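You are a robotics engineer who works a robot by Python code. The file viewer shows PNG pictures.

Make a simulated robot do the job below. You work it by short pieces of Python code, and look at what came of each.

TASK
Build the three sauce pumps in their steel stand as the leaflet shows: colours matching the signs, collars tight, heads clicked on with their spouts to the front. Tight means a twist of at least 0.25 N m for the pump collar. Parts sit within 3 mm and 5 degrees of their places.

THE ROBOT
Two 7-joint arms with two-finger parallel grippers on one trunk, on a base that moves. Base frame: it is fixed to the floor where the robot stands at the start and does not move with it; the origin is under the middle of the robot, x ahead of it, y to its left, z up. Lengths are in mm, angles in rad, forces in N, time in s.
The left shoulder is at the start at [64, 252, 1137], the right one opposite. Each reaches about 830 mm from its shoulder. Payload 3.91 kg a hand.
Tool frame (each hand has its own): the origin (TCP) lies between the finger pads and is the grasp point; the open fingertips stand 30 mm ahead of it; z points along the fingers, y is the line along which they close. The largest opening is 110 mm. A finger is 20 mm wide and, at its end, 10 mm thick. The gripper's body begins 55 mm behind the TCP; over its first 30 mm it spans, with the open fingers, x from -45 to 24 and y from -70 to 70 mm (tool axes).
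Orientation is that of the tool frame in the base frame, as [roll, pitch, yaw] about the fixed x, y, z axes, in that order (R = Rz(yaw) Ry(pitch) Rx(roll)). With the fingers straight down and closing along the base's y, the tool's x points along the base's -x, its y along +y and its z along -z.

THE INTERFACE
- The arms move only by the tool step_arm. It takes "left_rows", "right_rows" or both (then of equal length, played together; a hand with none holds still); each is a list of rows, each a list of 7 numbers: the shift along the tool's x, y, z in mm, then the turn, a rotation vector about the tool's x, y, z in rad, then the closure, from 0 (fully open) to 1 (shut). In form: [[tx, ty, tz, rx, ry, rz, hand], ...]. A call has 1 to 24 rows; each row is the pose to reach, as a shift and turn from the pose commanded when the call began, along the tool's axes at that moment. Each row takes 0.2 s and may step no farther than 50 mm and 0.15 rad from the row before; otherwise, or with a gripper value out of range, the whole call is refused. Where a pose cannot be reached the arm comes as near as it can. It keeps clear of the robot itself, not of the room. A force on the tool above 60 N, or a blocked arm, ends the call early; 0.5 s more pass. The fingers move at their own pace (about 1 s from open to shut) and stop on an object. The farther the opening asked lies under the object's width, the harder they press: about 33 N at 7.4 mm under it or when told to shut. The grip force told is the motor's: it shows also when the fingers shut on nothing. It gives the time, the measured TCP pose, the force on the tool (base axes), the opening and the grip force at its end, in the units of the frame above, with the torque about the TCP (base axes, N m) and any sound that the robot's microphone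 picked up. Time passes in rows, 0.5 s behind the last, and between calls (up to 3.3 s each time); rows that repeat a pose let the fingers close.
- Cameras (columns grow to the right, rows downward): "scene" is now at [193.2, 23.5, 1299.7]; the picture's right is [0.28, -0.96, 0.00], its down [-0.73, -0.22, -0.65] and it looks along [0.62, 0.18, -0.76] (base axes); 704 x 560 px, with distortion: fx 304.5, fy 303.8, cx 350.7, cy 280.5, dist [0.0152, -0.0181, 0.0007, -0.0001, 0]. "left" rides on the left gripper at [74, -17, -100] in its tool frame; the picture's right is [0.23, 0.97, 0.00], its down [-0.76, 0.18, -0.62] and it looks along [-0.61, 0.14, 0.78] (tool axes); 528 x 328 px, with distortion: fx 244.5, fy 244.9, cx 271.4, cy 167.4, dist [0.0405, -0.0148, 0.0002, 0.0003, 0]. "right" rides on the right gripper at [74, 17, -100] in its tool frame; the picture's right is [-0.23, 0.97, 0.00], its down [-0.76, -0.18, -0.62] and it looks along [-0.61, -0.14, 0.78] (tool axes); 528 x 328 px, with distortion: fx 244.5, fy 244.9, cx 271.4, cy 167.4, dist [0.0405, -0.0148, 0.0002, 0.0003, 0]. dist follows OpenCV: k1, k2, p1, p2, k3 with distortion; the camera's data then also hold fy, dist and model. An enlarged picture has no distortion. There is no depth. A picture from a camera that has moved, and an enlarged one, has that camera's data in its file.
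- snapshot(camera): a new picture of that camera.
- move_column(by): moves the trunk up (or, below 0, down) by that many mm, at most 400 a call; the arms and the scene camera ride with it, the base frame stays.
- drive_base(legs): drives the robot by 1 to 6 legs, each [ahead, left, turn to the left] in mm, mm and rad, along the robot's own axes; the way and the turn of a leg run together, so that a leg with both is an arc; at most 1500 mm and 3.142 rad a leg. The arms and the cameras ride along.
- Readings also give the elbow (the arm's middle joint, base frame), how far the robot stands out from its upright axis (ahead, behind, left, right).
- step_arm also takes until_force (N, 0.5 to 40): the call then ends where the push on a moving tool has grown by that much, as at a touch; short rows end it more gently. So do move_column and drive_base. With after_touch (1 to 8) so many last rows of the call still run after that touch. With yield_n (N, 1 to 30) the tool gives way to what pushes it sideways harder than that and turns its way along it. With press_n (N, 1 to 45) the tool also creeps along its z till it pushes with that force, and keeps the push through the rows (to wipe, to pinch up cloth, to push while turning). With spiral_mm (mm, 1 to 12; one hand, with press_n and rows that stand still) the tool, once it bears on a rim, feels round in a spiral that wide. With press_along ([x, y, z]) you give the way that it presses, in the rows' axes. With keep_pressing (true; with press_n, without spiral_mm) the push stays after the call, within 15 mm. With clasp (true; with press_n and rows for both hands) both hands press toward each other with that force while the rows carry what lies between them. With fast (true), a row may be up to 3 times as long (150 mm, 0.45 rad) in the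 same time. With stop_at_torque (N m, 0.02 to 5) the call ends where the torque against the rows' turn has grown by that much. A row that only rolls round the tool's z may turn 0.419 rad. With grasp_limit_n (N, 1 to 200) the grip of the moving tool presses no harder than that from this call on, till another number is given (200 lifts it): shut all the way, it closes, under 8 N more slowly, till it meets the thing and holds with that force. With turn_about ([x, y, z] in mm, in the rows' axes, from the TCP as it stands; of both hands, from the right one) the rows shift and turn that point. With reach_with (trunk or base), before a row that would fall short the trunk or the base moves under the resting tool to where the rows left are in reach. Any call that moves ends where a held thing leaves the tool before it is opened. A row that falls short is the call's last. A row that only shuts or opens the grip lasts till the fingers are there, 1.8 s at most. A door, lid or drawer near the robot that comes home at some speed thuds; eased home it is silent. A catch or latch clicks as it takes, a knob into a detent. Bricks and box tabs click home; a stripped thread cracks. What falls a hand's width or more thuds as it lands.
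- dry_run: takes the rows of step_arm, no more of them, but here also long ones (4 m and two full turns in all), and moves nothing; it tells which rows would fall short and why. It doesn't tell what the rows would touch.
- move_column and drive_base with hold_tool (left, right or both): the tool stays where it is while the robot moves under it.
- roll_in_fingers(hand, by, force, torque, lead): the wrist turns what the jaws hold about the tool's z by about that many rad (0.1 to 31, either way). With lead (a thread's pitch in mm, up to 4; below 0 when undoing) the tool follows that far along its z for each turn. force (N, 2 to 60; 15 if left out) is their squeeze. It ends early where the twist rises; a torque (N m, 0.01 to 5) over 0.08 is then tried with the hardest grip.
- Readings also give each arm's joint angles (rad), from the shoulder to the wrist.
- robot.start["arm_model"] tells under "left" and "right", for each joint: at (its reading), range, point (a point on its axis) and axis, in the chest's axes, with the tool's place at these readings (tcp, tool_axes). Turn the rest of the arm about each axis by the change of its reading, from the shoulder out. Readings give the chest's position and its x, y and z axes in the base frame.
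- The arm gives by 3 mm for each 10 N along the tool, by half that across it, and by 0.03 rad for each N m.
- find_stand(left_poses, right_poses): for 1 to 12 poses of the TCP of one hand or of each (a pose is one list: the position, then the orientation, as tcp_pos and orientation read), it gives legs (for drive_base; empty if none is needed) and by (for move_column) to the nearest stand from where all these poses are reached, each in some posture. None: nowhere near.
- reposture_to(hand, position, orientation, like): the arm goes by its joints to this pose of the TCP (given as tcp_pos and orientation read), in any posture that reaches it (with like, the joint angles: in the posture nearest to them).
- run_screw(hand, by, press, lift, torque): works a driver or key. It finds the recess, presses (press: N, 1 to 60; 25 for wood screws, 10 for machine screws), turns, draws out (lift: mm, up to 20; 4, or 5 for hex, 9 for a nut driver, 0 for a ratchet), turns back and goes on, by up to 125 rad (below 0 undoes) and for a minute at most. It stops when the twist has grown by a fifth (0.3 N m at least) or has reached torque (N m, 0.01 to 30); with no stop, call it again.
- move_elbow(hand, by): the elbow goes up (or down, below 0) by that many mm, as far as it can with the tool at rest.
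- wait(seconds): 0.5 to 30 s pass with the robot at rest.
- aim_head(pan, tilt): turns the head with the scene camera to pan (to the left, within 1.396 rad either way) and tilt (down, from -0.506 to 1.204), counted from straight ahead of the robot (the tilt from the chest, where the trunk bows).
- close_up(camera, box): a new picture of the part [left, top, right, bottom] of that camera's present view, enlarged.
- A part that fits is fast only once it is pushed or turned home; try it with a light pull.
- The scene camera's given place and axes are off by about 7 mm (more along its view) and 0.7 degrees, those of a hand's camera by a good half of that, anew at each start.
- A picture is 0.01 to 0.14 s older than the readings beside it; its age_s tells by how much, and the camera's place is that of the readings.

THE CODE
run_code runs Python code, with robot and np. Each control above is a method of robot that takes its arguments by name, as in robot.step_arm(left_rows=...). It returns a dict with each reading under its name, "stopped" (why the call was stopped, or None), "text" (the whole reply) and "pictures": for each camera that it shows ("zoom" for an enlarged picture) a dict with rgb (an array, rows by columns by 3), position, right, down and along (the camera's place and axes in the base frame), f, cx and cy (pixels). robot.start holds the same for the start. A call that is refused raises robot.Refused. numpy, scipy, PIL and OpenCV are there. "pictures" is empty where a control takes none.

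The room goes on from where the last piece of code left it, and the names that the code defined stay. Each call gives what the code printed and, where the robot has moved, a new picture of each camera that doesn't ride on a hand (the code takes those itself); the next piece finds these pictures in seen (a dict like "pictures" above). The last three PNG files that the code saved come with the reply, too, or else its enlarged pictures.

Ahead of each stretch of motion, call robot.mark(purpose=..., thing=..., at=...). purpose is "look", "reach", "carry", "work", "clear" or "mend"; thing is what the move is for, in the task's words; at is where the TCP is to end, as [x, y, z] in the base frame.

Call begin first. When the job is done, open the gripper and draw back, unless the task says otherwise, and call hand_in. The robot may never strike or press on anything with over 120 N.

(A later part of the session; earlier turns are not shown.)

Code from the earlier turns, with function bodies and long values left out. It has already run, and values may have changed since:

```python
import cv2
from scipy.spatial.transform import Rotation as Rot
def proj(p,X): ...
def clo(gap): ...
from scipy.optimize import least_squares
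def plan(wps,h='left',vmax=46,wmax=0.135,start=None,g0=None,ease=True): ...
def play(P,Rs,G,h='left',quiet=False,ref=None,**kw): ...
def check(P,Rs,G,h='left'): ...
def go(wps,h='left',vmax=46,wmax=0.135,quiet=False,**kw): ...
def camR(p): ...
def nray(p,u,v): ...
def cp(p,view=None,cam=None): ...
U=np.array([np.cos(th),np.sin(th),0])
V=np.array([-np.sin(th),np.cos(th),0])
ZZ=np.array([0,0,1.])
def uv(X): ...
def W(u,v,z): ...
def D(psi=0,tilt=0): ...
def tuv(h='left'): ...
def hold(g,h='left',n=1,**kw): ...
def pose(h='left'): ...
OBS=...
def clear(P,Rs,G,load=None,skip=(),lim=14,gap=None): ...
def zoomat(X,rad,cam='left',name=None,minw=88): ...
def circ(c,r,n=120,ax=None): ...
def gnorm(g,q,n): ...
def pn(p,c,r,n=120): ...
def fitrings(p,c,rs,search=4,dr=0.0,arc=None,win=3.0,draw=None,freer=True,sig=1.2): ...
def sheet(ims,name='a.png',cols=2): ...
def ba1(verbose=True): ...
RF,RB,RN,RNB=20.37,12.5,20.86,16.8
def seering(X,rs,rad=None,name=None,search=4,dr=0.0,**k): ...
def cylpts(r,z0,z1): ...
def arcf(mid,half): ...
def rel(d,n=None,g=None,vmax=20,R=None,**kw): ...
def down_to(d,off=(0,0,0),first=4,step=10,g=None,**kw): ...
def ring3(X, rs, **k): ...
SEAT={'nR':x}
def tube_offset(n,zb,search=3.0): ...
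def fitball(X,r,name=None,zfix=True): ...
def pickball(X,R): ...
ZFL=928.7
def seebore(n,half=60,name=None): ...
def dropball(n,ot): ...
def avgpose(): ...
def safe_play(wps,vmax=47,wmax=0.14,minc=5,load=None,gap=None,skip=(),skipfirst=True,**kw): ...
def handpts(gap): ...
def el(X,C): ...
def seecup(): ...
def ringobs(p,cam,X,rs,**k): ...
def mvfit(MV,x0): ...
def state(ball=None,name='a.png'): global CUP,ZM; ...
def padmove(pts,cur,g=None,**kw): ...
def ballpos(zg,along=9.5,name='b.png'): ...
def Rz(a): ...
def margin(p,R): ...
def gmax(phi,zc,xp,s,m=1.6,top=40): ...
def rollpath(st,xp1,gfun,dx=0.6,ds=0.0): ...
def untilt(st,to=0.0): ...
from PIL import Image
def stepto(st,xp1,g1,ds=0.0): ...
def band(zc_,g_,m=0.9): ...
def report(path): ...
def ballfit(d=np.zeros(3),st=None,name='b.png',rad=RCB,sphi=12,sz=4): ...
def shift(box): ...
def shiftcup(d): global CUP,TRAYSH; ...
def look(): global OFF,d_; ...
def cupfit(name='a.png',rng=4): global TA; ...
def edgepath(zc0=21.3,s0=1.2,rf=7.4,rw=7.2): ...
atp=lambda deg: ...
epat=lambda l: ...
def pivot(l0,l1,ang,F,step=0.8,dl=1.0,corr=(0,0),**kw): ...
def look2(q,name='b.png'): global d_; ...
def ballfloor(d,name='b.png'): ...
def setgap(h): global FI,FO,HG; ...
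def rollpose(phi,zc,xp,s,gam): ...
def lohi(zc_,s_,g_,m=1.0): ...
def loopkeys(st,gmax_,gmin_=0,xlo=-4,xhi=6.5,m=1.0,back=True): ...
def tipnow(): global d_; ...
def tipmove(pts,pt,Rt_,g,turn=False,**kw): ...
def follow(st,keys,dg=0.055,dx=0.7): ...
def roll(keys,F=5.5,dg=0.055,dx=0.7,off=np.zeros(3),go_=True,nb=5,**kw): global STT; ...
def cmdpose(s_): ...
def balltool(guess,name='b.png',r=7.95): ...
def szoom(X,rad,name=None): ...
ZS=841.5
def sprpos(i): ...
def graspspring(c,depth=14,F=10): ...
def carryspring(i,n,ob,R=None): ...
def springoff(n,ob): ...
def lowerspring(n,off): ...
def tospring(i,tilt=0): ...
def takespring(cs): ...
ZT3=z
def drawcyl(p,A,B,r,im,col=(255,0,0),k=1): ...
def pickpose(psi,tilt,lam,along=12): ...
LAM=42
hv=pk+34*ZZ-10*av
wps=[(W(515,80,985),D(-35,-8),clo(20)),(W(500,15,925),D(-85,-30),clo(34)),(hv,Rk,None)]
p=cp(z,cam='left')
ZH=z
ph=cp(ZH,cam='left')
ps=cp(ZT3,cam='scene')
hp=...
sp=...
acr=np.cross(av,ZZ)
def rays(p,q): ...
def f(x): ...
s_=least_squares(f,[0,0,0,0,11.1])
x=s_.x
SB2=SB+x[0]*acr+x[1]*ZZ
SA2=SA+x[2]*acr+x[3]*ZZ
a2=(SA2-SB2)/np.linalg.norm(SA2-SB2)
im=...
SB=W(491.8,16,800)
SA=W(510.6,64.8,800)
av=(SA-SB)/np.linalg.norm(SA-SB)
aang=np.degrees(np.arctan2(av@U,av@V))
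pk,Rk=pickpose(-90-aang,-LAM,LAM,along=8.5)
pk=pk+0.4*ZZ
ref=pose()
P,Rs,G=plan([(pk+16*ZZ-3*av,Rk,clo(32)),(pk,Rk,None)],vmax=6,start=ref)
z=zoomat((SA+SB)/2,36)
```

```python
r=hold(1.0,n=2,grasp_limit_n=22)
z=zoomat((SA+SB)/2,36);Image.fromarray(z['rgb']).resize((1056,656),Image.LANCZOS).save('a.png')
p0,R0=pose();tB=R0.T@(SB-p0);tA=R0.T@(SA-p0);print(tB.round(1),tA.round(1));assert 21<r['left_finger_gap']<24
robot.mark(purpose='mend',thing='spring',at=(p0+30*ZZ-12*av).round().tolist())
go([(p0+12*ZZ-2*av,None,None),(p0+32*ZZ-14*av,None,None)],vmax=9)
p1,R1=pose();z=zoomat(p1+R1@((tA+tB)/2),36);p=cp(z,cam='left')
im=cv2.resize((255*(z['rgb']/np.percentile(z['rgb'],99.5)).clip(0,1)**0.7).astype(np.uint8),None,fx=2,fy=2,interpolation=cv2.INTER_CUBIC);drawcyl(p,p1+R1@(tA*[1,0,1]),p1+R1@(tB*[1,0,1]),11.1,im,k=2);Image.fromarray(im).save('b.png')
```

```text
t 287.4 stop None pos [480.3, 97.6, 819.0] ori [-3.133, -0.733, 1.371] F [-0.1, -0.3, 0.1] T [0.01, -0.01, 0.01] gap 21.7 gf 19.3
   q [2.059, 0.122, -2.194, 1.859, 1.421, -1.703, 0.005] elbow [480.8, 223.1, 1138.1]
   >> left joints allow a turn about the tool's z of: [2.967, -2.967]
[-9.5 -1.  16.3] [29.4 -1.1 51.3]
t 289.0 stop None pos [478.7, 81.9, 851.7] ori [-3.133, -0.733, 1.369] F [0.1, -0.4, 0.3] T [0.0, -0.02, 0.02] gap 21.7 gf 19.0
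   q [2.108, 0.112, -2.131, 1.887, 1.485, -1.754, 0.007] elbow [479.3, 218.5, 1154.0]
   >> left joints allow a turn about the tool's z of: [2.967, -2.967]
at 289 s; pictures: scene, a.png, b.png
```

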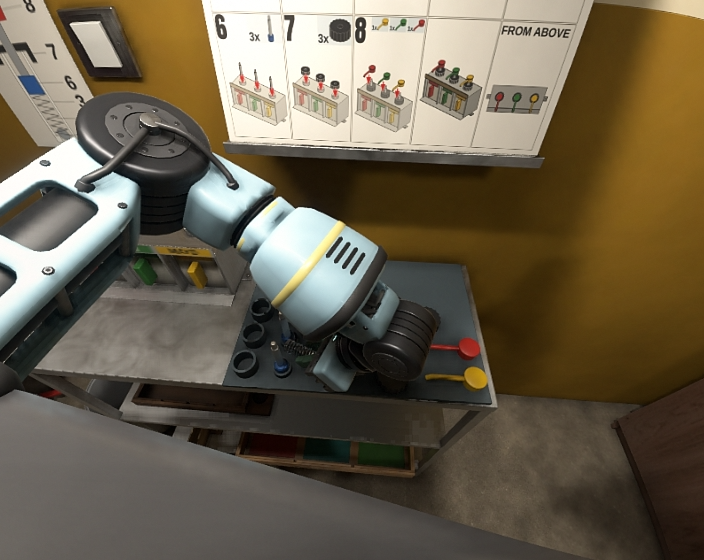

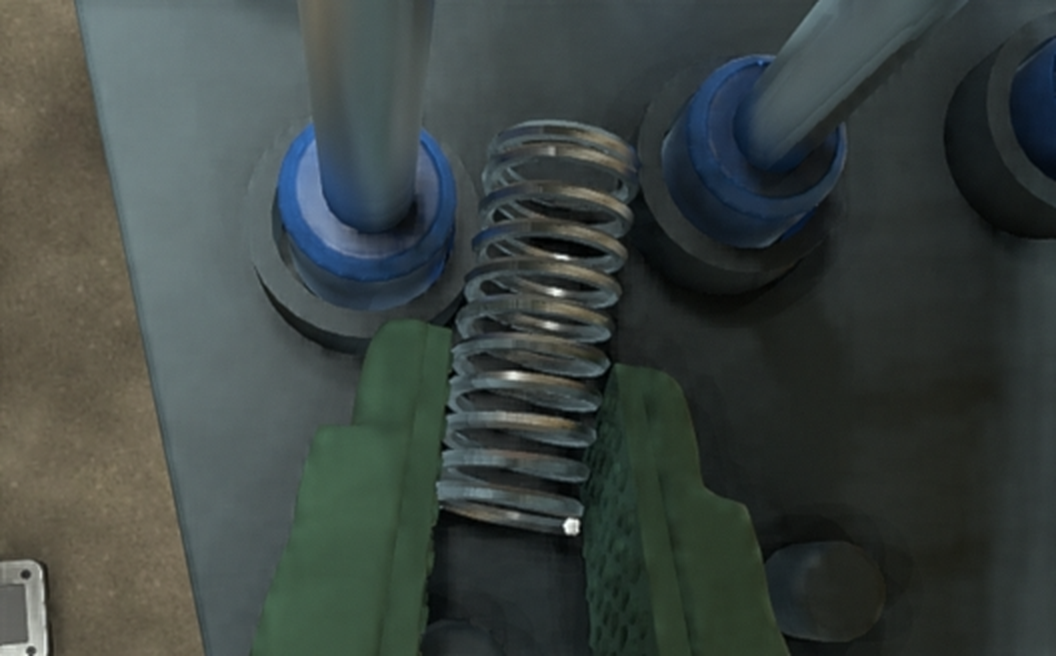

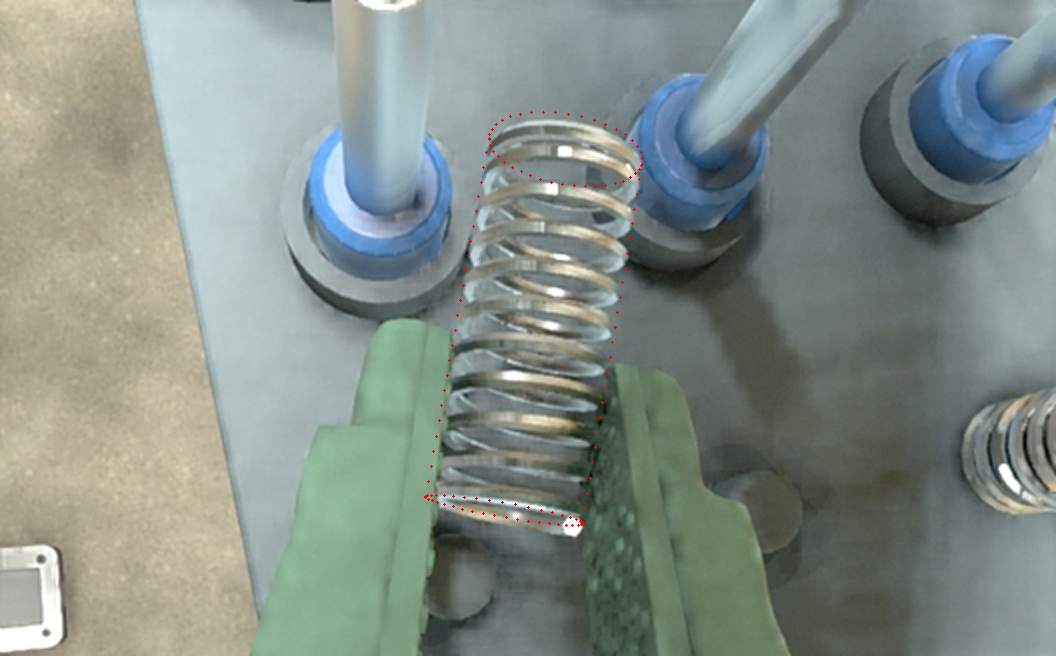

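```python
tB=tB*[1,0,1];tA=tA*[1,0,1];sd=(tA-tB)/np.linalg.norm(tA-tB);tl=np.degrees(np.arctan2(sd[0],sd[2]));print(tl)
RP=D(0,tl);tg=SEAT['nG']*[1,1,0]+(ZFL+7)*ZZ-RP@tA
e1=np.array([0,1.,0]);e2=np.cross(sd,e1);ld=np.vstack([circ(tA-sd*k,11.3,14,(e1,e2)) for k in (0,15,30)])
u0,v0,z0=tuv();ut,vt,zt=uv(tg)
wps=[(W(u0-2,v0-6,905),None,None),(W(505,30,965),D(-85,-25),None),(W(560,170,1000),D(-35,12),None),(W(ut-30,vt-35,zt+22),D(-3,tl-4),None),(tg,RP,None)]
P,Rs,G=plan(wps,vmax=32,wmax=0.12);print(len(P),clear(P,Rs,G,load=ld,gap=22,lim=25),check(P,Rs,G));print(uv(tg))
```

```text
47.95880295296044
25 ({('finger', 'pis0'): (24.8, 0), ('load', 'pis0'): (9.2, 0), ('load', 'pisb0'): (23.1, 0), ('load', 'pis1'): (21.5, 0), ('load', 'sign'): (21.2, 20), ('load', 'neck1'): (5.7, 24), ('load', 'stand'): (21.7, 24)}, 'wrist dist', 343, 418) every row is in reach
[681.2 364.7 991.9]
at 289 s; pictures: scene
```

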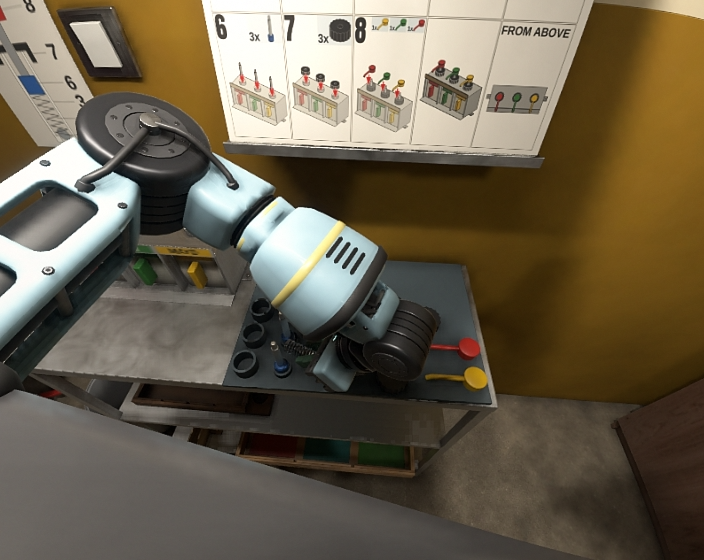

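```python
robot.mark(purpose='carry',thing='spring',at=tg.round().tolist())
r=safe_play(wps,vmax=32,wmax=0.128,load=ld,gap=22,minc=5)
p1,R1=pose();XA=p1+R1@tA;XB=p1+R1@tB
z=zoomat(XA+10*ZZ,36);ph=cp(z,cam='left');ZH=z
def bright(z,k=2,g=0.7): return cv2.resize((255*(z['rgb']/np.percentile(z['rgb'],99.5)).clip(0,1)**g).astype(np.uint8),None,fx=k,fy=k,interpolation=cv2.INTER_CUBIC)
def drawring(p,c,r,im,k=2,col=(0,255,255),n=40):
    for x_,y_ in proj(p,circ(c,r,n)): cv2.circle(im,(int(round(x_*k+(k-1)/2)),int(round(y_*k+(k-1)/2))),1,col,-1)
N_=SEAT['nG']*[1,1,0]+ZFL*ZZ
im=bright(z);drawcyl(ph,XA,XB,11.1,im,k=2);drawring(ph,N_,RF,im);drawring(ph,N_,RB,im);Image.fromarray(im).save('a.png')
zs,ps=szoom(XA+10*ZZ,30);ZSs=zs;im=bright(zs,4);drawcyl(ps,XA,XB,11.1,im,k=4);drawring(ps,N_,RF,im,k=4);drawring(ps,N_,RB,im,k=4)
c_=(proj(ps,XA+12*ZZ)[0]*4).astype(int);print(c_);Image.fromarray(im[c_[1]-450:c_[1]+450,c_[0]-550:c_[0]+550]).save('b.png')
```

```text
({('load', 'pis0'): (9.2, 0), ('load', 'neck1'): (5.7, 23)}, 'wrist dist', 344, 418) 24
t 294.2 stop None pos [607.8, 477.3, 992.0] ori [3.135, 0.844, -2.973] F [-0.8, -0.2, -0.9] T [-0.03, 0.0, 0.02] gap 21.4 gf 18.6
   q [2.224, 1.576, -1.869, 1.96, 0.953, -0.813, 0.815] elbow [174.6, 543.1, 1147.1]
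   >> left joints allow a turn about the tool's z of: [3.665, -2.094]
[1418 1112]
at 294 s; pictures: scene, a.png, b.png
```

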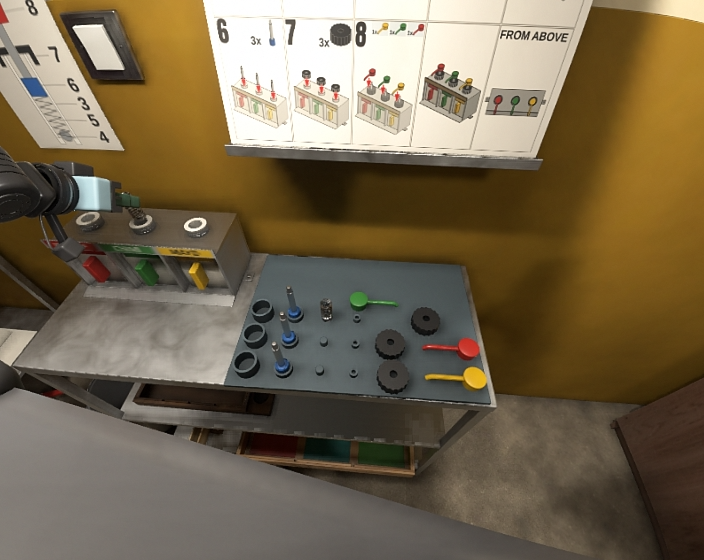

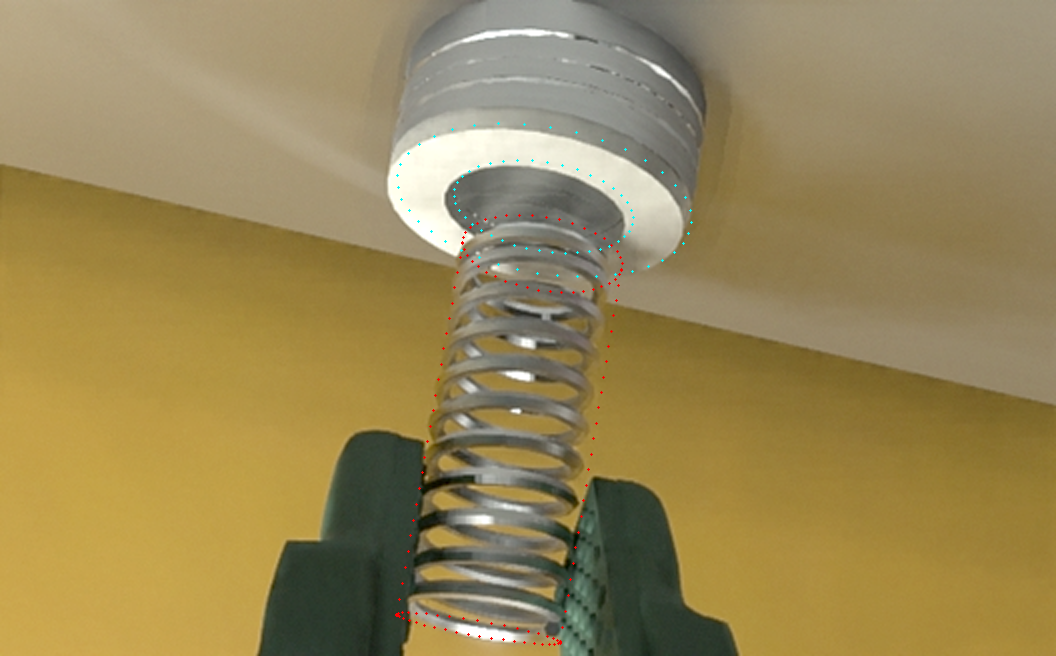

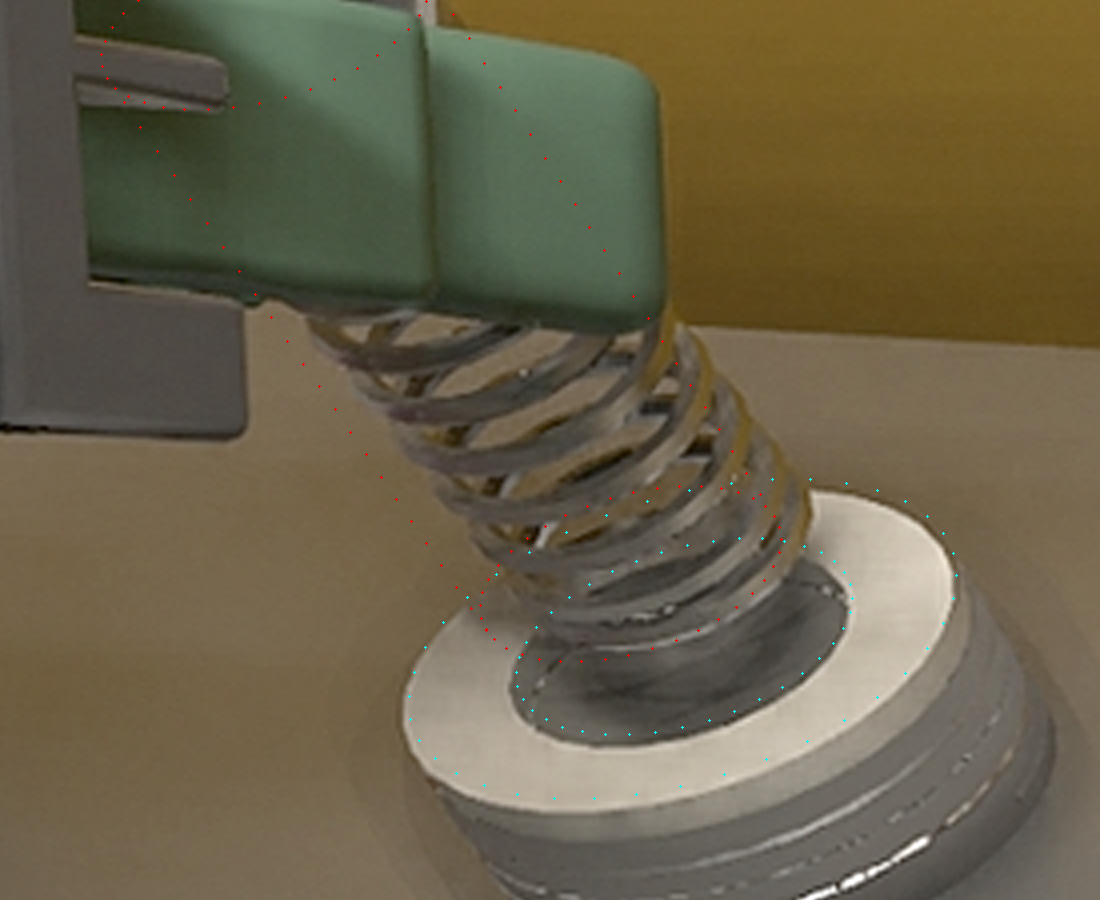

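```python
d=[]
ch,_,Eh,rh=fitrings(ph,N_,[RF,RB],search=3,arc=[arcf(180,100),arcf(180,80)],freer=False,draw=d)
cs_,_,Es,rs_=fitrings(ps,N_,[RF,RB],search=3,arc=[arcf(240,110),arcf(230,90)],freer=False,draw=d)
print(uv(ch),rh,uv(cs_),rs_)
# the hand view is grazing: also free the flange's range from its size
def ring3d(p,E,c,rs):
    o=p['position'];D_=[nray(p,e[:,0],e[:,1])@camR(p).T for e in E]
    f=lambda x:np.concatenate([np.hypot(*((o+d*((x[2]-o[2])/d[:,2])[:,None])-x)[:,:2].T)-r_ for d,r_ in zip(D_,rs)])
    return least_squares(f,c,loss='cauchy',f_scale=0.12).x
ch3=ring3d(ph,Eh,ch,[RF,RB]);print(uv(ch3))
hp=np.array([(408,603),(414,566),(418,527),(428,418),(438,385),(444,345),(450,311),(456,276),(463,245),(582,470),(587,428),(592,393),(597,358),(602,322),(606,290),(612,262)])/2-0.25
sp=(np.array([(672,305),(708,352),(742,400),(775,450),(805,490),(305,330),(350,385),(392,435),(434,490),(470,540),(508,588)])+[1418-550,1112-450])/4-0.37
def f(x):
    A=x[0]*U+x[1]*V+7*ZZ;a=ZZ+x[2]*U+x[3]*V;a=a/np.linalg.norm(a);res=[]
    for (o,d_),c in ((rays(ph,hp),ch3),(rays(ps,sp),cs_)):
        n=np.cross(d_,a);n/=np.linalg.norm(n,axis=1)[:,None];res.append(abs(n@(o-c-A))-x[4])
    return np.concatenate(res)
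s_=least_squares(f,[0,0,0,0,11.1]);x=s_.x;print(x.round(3),s_.fun.round(2));print('pred',uv(XA-ch3))
sheet([cv2.resize(i,(704,int(704*i.shape[0]/i.shape[1]))) for i in d])
```

```text
[701.2 363.9 928.7] 0.11669644864566653 [698.  364.2 928.7] 0.07380223393652585
[699.  363.5 930.1]
[ 6.229  1.881 -0.071  0.02  10.911] [-0.31 -0.37 -0.13  0.73  0.03  0.02 -0.11 -0.22 -0.55 -0.26 -0.31 -0.24
 -0.17 -0.11 -0.13  0.21  0.23  0.32  0.25  0.02  0.06  0.24  0.15  0.01
  0.09  0.28  0.28]
pred [0.5 2.1 5.1]
at 294 s; pictures: a.png
```

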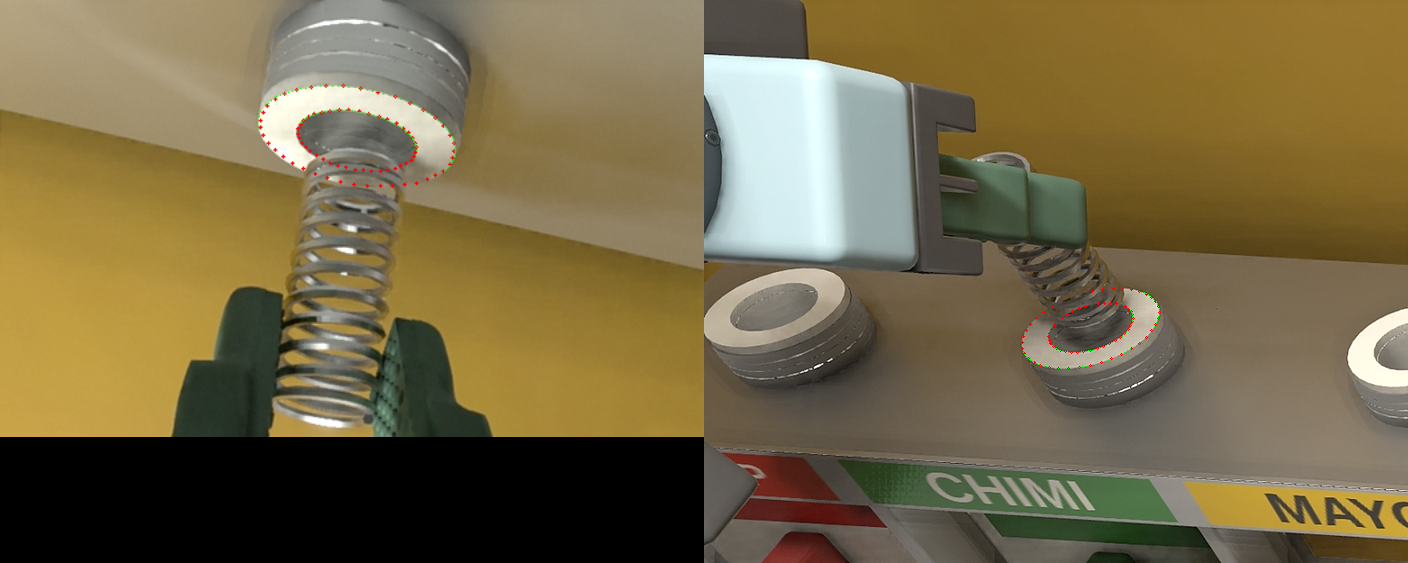

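```python
hb=np.array([(470,232),(488,225),(505,223),(540,222),(580,231),(600,243),(611,258)])/2-0.25
sb=(np.array([(520,605),(560,638),(620,648),(700,633),(770,592),(800,555),(812,520)])+[1418-550,1112-450])/4-0.37
def f2(x):
    res=[]
    for (o,d_),c in ((rays(ph,hb),ch3),(rays(ps,sb),cs_)):
        A=c+x[0]*U+x[1]*V+x[2]*ZZ;C=circ(A,10.9,720)
        res.append([np.linalg.norm(np.cross(C-o,k),axis=1).min() for k in d_])
    return np.concatenate(res)
for x0 in ([0,2,6],[6,2,6]):
    s2=least_squares(f2,x0,diff_step=0.02);print(s2.x.round(2),s2.fun.round(2))
A_=lambda c:c+x[0]*U+x[1]*V+s2.x[2]*ZZ;a_=ZZ+x[2]*U+x[3]*V
im=bright(ZH,3);drawcyl(ph,A_(ch3),A_(ch3)+52*a_,11.0,im,k=3);Image.fromarray(im[150:984,450:1150]).save('a.png')
im=bright(ZSs,4);drawcyl(ps,A_(cs_),A_(cs_)+52*a_,11.0,im,k=4);Image.fromarray(im[c_[1]-600:c_[1]+400,c_[0]-600:c_[0]+500]).save('b.png')
```

```text
[6.37 2.78 3.13] [0.48 0.21 0.05 0.27 0.43 0.26 0.19 0.07 0.47 0.24 0.14 0.36 0.5  0.06]
[6.37 2.78 3.13] [0.48 0.21 0.05 0.27 0.43 0.26 0.19 0.07 0.47 0.24 0.14 0.36 0.5  0.06]
at 294 s; pictures: a.png, b.png
```

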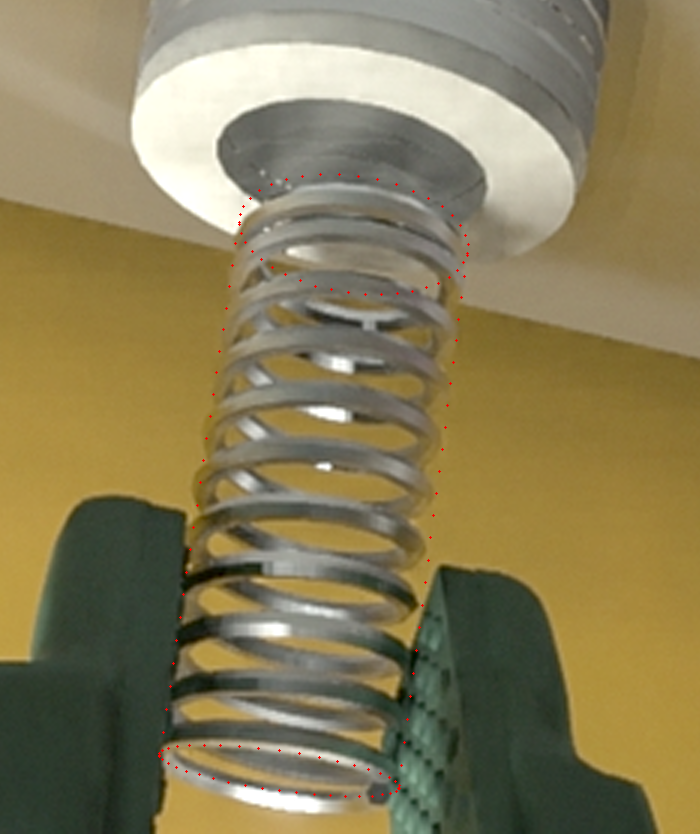

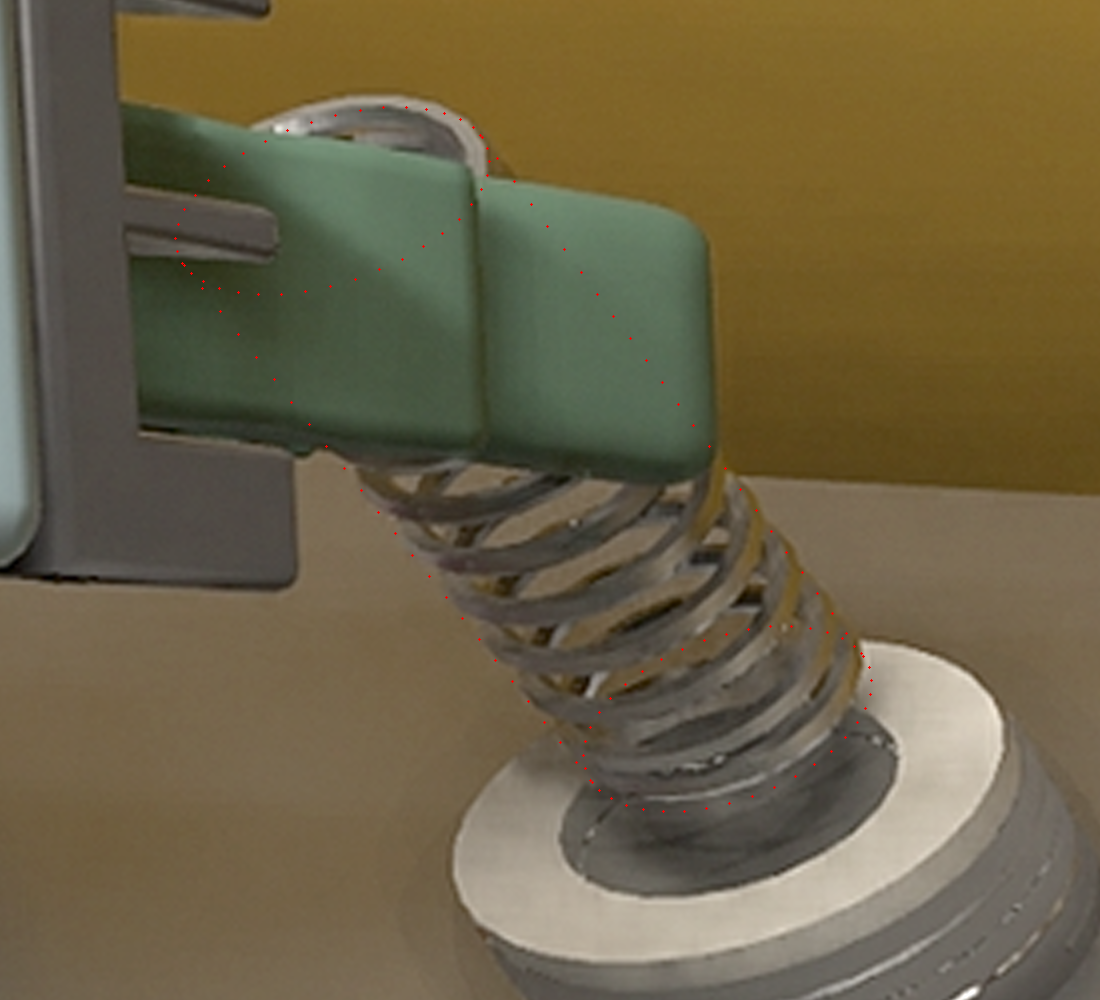

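```python
p1,R1=pose();Aw=ch3+6.3*U+2.3*V+3.5*ZZ;tA=R1.T@(Aw-p1);aw=(ZZ-0.068*U+0.005*V);aw/=np.linalg.norm(aw);sd=-R1.T@aw;print(tA.round(1),sd.round(3))
Rc_=Rot.align_vectors([ZZ],[aw])[0].as_matrix()@R1;tg=ch3+3.5*ZZ-Rc_@tA
robot.mark(purpose='carry',thing='spring',at=tg.round().tolist())
go([(tg,Rc_,None)],vmax=5,wmax=0.05)
def twoview(n,tA,sd,r=11.0,L=52):
    p1,R1=pose();XA=p1+R1@tA;a=-R1@sd;N_=SEAT[n]*[1,1,0]+ZFL*ZZ
    z=zoomat(XA+10*ZZ,36);ph=cp(z,cam='left');zs,ps=szoom(XA+10*ZZ,30)
    ch,_,Eh,rh=fitrings(ph,N_,[RF,RB],search=3,arc=[arcf(180,100),arcf(180,80)],freer=False);ch3=ring3d(ph,Eh,ch,[RF,RB])
    cs_,_,Es,rs_=fitrings(ps,N_,[RF,RB],search=3,arc=[arcf(240,100),arcf(230,80)],freer=False)
    o=XA-ch3;print('end - bore (hand view)',uv(o),'lean',uv(a*100)[:2])
    im=bright(z,3);drawcyl(ph,XA,XA+L*a,r,im,k=3);Image.fromarray(im[150:984,450:1150]).save('a.png')
    im=bright(zs,4);drawcyl(ps,cs_+o,cs_+o+L*a,r,im,k=4);drawring(ps,cs_,RB,im,k=4);c_=(proj(ps,XA+12*ZZ)[0]*4).astype(int);Image.fromarray(im[c_[1]-600:c_[1]+400,c_[0]-600:c_[0]+500]).save('b.png')
    return o
o=twoview('nG',tA,sd)
```

```text
[26.7  0.2 56.8] [ 0.701 -0.008  0.713]
t 295.0 stop None pos [605.6, 474.2, 993.3] ori [3.131, 0.776, -2.976] F [0.4, -0.3, -1.1] T [0.01, 0.02, 0.0] gap 21.4 gf 18.9
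   q [2.236, 1.553, -1.85, 1.946, 1.04, -0.888, 0.761] elbow [178.8, 537.9, 1147.9]
   >> left joints allow a turn about the tool's z of: [3.665, -2.094]
end - bore (hand view) [ 0.6 -1.2  4.2] lean [0.1 0.1]
at 295 s; pictures: scene, a.png, b.png
```

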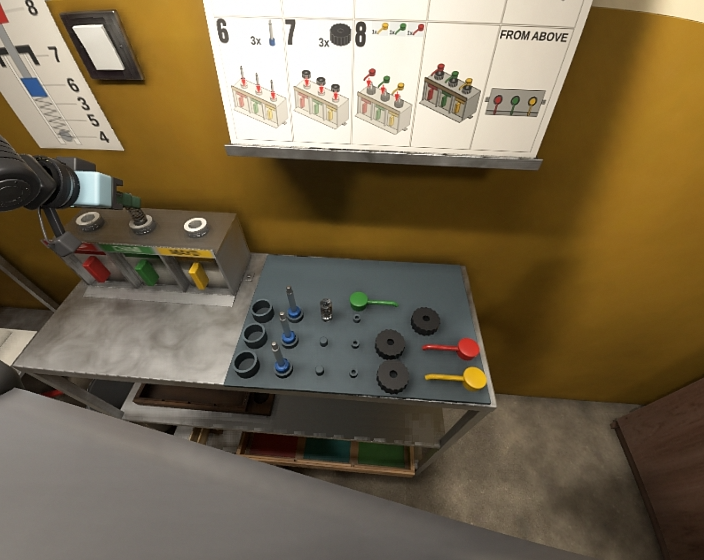

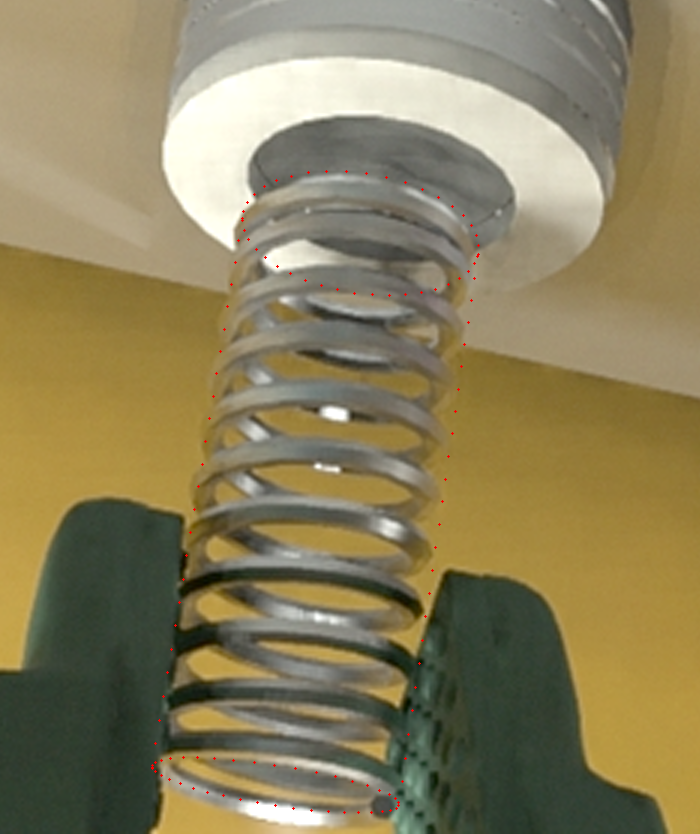

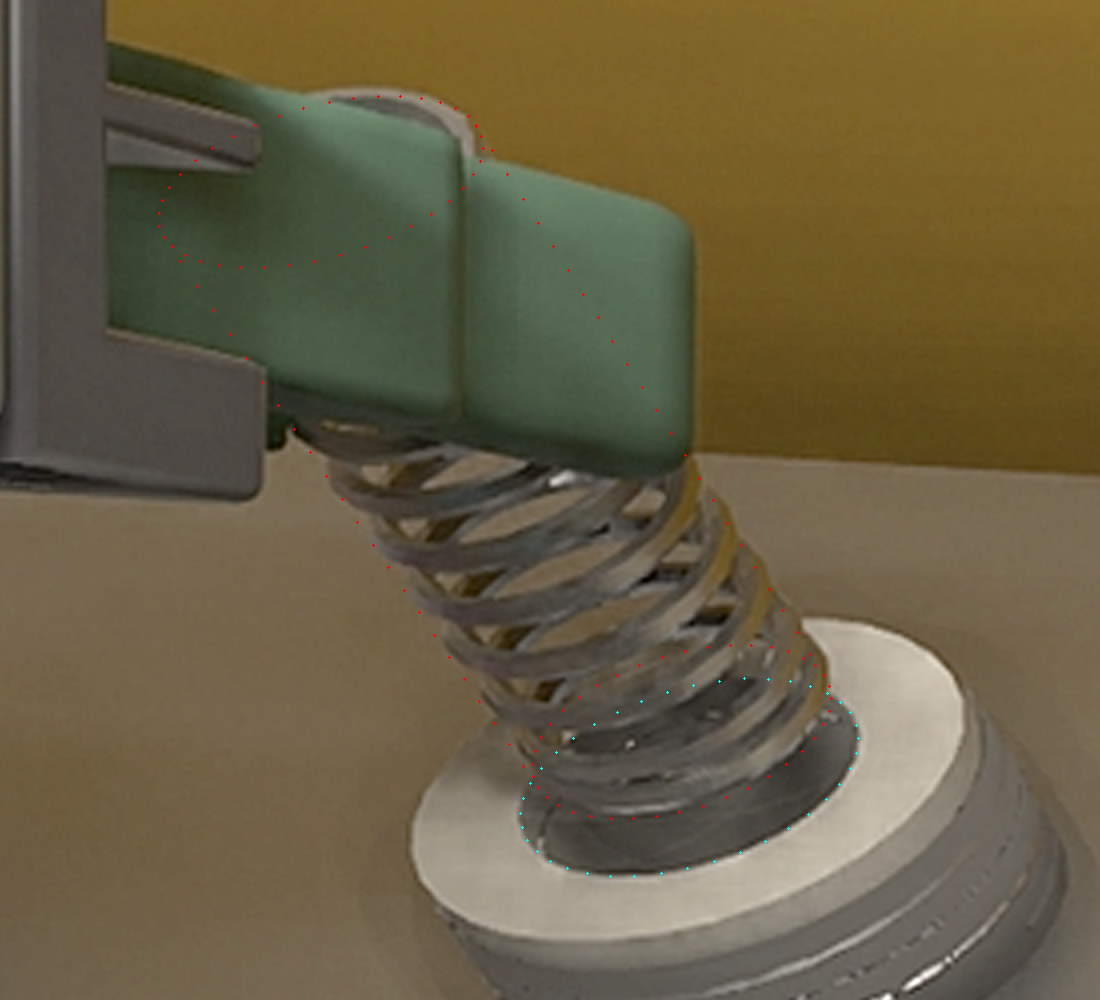

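```python
r=lowerspring('nG',W(0.6,-1.3,0))
```

```text
t 296.8 stop None pos [604.3, 476.6, 961.4] ori [3.133, 0.776, -2.974] F [0.4, -0.2, 0.4] T [-0.01, -0.02, -0.03] gap 21.4 gf 19.1
   q [2.168, 1.548, -1.881, 1.934, 0.965, -0.806, 0.82] elbow [181.4, 541.3, 1143.5]
   >> left joints allow a turn about the tool's z of: [3.84, -2.094]
t 297.6 stop None pos [604.2, 476.4, 961.4] ori [3.133, 0.776, -2.976] F [0.2, -0.1, 0.4] T [-0.04, -0.01, 0.02] gap 30.2 gf 0.1
   q [2.166, 1.548, -1.88, 1.934, 0.965, -0.806, 0.82] elbow [181.4, 541.3, 1143.5]
   >> left joints allow a turn about the tool's z of: [3.84, -2.094]
at 298 s; pictures: scene, c.png
```

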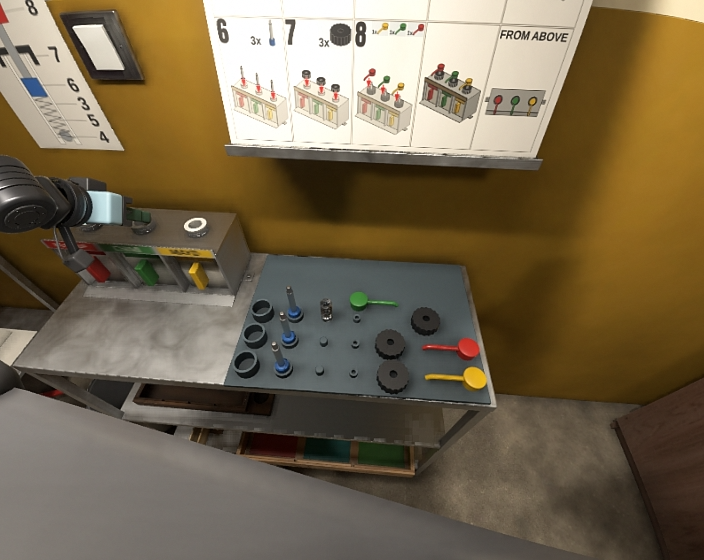

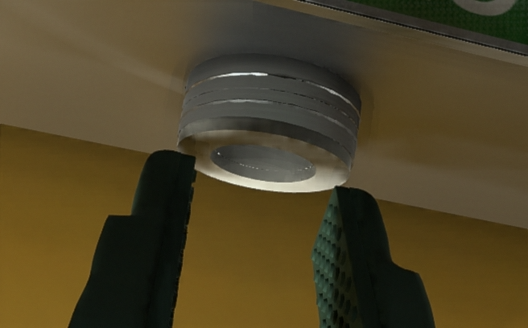

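```python
def hoverspring(i,R,wps,depth=22):
    X=sprpos(i);robot.mark(purpose='reach',thing='spring',at=(X-(30-depth)*R[:,2]).round().tolist())
    safe_play(wps+[(X-R[:,2]*(30-depth)+(depth+9)*ZZ,R,None)],minc=5)
    c,z,E,im=seering(X,[10.67,9.01],search=3,freer=False,name='a.png')
    c2,z,E,im=seering(X-53*ZZ,[11.1],search=3,freer=False,arc=[arcf(180,70)],name='b.png')
    print(tuv());assert np.linalg.norm((c-c2)[:2])<1.8
    return np.r_[(c[:2]+c2[:2])/2,ZS]
u0,v0,z0=tuv()
cs=hoverspring(2,D(0,6),[(W(u0-16,v0-10,z0+14),D(0,42),clo(33)),(W(610,235,985),D(0,24),None),(W(590,110,965),D(0,10),clo(36)),(W(593,20,940),D(0,6),None)])
```

```text
({('finger', 'neck1'): (6.8, 0), ('finger', 'spr2'): (10.9, 10)}, 'wrist dist', 357, 440) 11
t 300.3 stop None pos [584.4, 100.5, 881.4] ori [3.141, 0.102, -2.966] F [-0.1, 0.0, -0.9] T [-0.01, -0.03, -0.01] gap 36.7 gf 0.0
   q [2.042, 0.579, -1.847, 1.805, 1.426, -1.295, 1.429] elbow [439.2, 366.2, 1150.6]
   >> left joints allow a turn about the tool's z of: [4.363, -1.571]
ring [594.3  -3.8 841.5] [10.67  9.01] 0.12 [82, 102]
ring [595.6  -3.5 788.5] [11.1] 0.03 [47]
[593.9  -3.1 880.9]
at 300 s; pictures: scene, a.png, b.png
```

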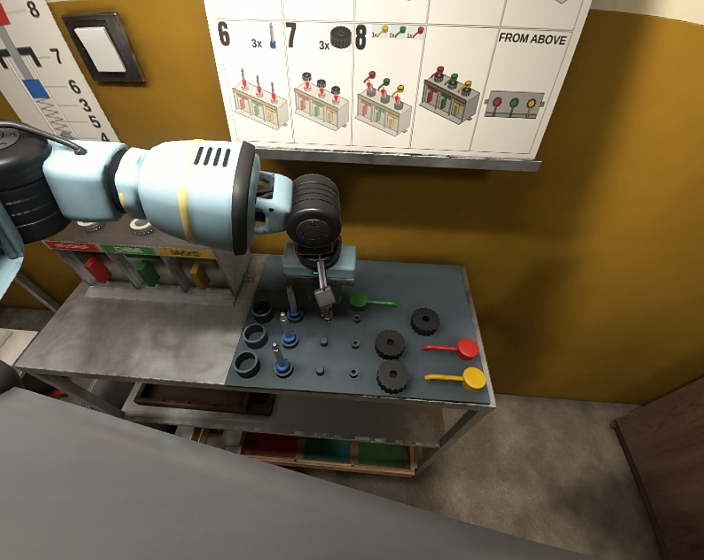

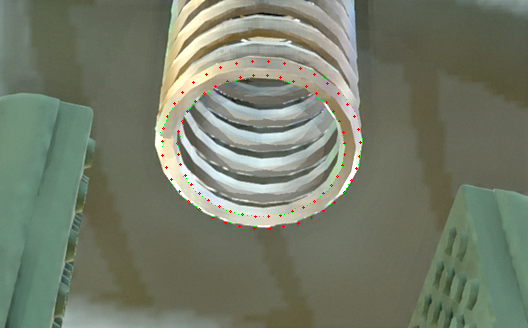

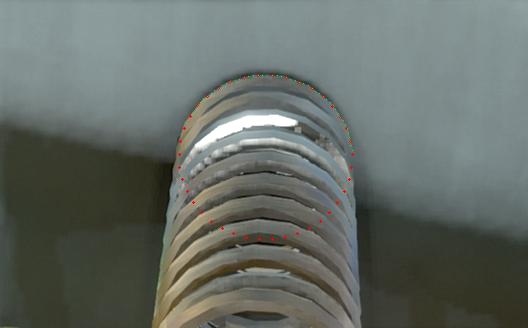

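```python
def graspspring(c,depth=22,F=12):
    p0,R0=pose();tg=c-depth/2*ZZ-R0[:,2]*(30-depth/2);robot.mark(purpose='reach',thing='spring',at=tg.round().tolist())
    P=np.array([p0+(tg-p0)*[1,1,0.4],p0+(tg-p0)*[1,1,0.85],tg,tg])
    return play(P,np.array([R0]*4),np.array([clo(34),clo(30),clo(29),1.0]),grasp_limit_n=F)
cs=W(595.3,-3.6,ZS)
r=graspspring(cs);assert 21<r['left_finger_gap']<23.6
c2,z,E,im=seering(cs-53*ZZ,[11.1],search=3,freer=False,arc=[arcf(180,70)],name='b.png');p0,R0=pose();ob=R0.T@(c2-p0);print('bottom in tool',ob.round(2));RS=R0
OBS.pop('spr2');OBS['peg2']=('c',596,-3.2,7,780,802)
u_,v_,z_=tuv();n='nY';tg=SEAT[n]*[1,1,0]+(ZFL+6)*ZZ-D(0,6)@ob;ut,vt,zt=uv(tg)
sdv=R0.T@ZZ;ld=np.array([ob+[11.5*np.cos(a),11.5*np.sin(a),0]+k*sdv for a in np.arange(0,6.28,.5) for k in (0,15,30)])
wps=[(W(u_,v_,z_+25),None,None),(W(u_-1,v_+8,945),None,None),(W(u_-2,80,985),None,None),(W(606,195,1005),D(0,6),None),(W(ut-20,vt-8,zt+12),None,None),(tg,None,None)]
P,Rs,G=plan(wps,vmax=30);P=np.r_[[p0+5*ZZ,p0+13*ZZ],P[P[:,2]>p0[2]+22]];Rs=np.r_[[R0,R0],Rs[-len(P)+2:]];G=np.ones(len(P));print(len(P),clear(P,Rs,G,load=ld,gap=23,lim=25,skip=('peg2','mat')),check(P,Rs,G));print(np.array([uv(q) for q in P]))
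```

```text
t 302.4 stop None pos [586.1, 99.2, 849.7] ori [3.14, 0.1, -2.968] F [0.7, -0.7, -1.1] T [0.02, 0.03, 0.03] gap 22.5 gf 9.6
   q [1.983, 0.564, -1.864, 1.772, 1.374, -1.258, 1.431] elbow [440.3, 360.6, 1130.9]
   >> left joints allow a turn about the tool's z of: [4.363, -1.571]
ring [596.3  -3.  788.5] [11.1] 0.05 [47]
bottom in tool [ 3.84  0.71 60.39]
17 ({('body', 'pis2'): (22.1, 0), ('load', 'table'): (11.6, 0), ('wrist', 'ledge'): (20.4, 10), ('body', 'ledge'): (21.9, 10), ('load', 'sign'): (16.2, 13), ('load', 'neck0'): (3.5, 16), ('load', 'stand'): (19.5, 16)}, 'wrist dist', 403, 505) every row is in reach
[[ 5.9410e+02 -3.9000e+00  8.5400e+02]
 [ 5.9410e+02 -3.9000e+00  8.6200e+02]
 [ 5.9400e+02 -3.3000e+00  8.9250e+02]
 [ 5.9370e+02 -7.0000e-01  9.2050e+02]
 [ 5.9300e+02  5.3000e+00  9.4790e+02]
 [ 5.9180e+02  2.6700e+01  9.6550e+02]
 [ 5.9120e+02  5.2600e+01  9.7640e+02]
 [ 5.9200e+02  7.9400e+01  9.8480e+02]
 [ 5.9460e+02  1.0650e+02  9.9160e+02]
 [ 5.9750e+02  1.3390e+02  9.9720e+02]
 [ 6.0090e+02  1.6150e+02  1.0016e+03]
 [ 6.0500e+02  1.8910e+02  1.0046e+03]
 [ 6.1750e+02  2.1340e+02  1.0060e+03]
 [ 6.4070e+02  2.2920e+02  1.0067e+03]
 [ 6.6590e+02  2.4160e+02  1.0071e+03]
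 [ 6.9010e+02  2.5260e+02  1.0011e+03]
 [ 6.9750e+02  2.5520e+02  9.9520e+02]]
at 302 s; pictures: scene, b.png
```

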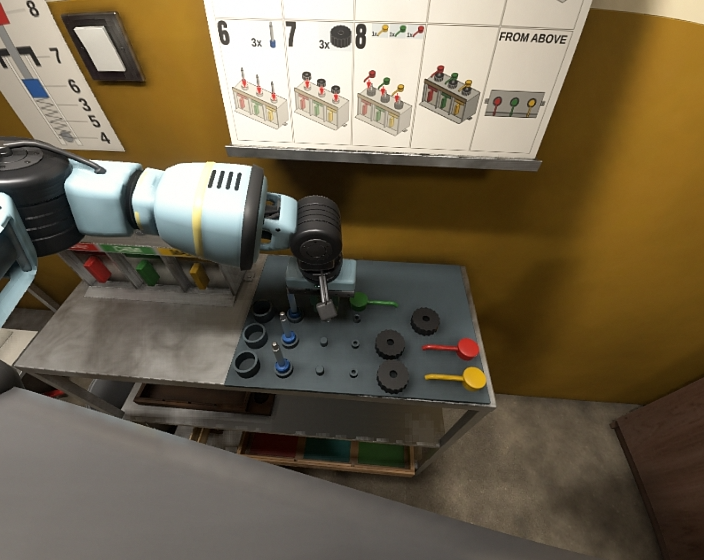

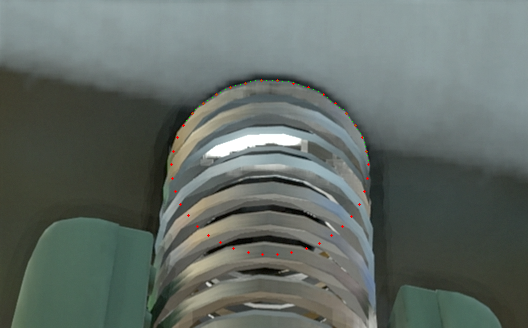

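```python
robot.mark(purpose='carry',thing='spring',at=tg.round().tolist())
r=play(P,Rs,G);assert not r['stopped']
off,hz=springoff('nY',ob)
p1,R1=pose();tA=ob.copy();o=twoview('nY',ob,-sdv)
```

```text
t 306.2 stop None pos [642.6, 372.0, 996.1] ori [-3.138, 0.103, -2.968] F [-0.1, -0.5, -0.3] T [-0.01, 0.01, -0.01] gap 22.5 gf 9.8
   q [2.213, 1.042, -1.742, 1.511, 1.609, -1.489, 0.637] elbow [337.4, 480.7, 1179.0]
   >> left joints allow a turn about the tool's z of: [3.491, -2.269]
ring [700.  256.7 928.7] [20.37 12.5 ] 0.03 [51, 35]
ring [703.  257.  934.7] [11.1] 0.05 [38]
spring-bore [3.  0.4 0. ] pred [ 1.4 -0.   0. ] above 6.0
end - bore (hand view) [1.8 0.1 4.9] lean [-0.5  0.5]
at 306 s; pictures: scene, a.png, b.png
```

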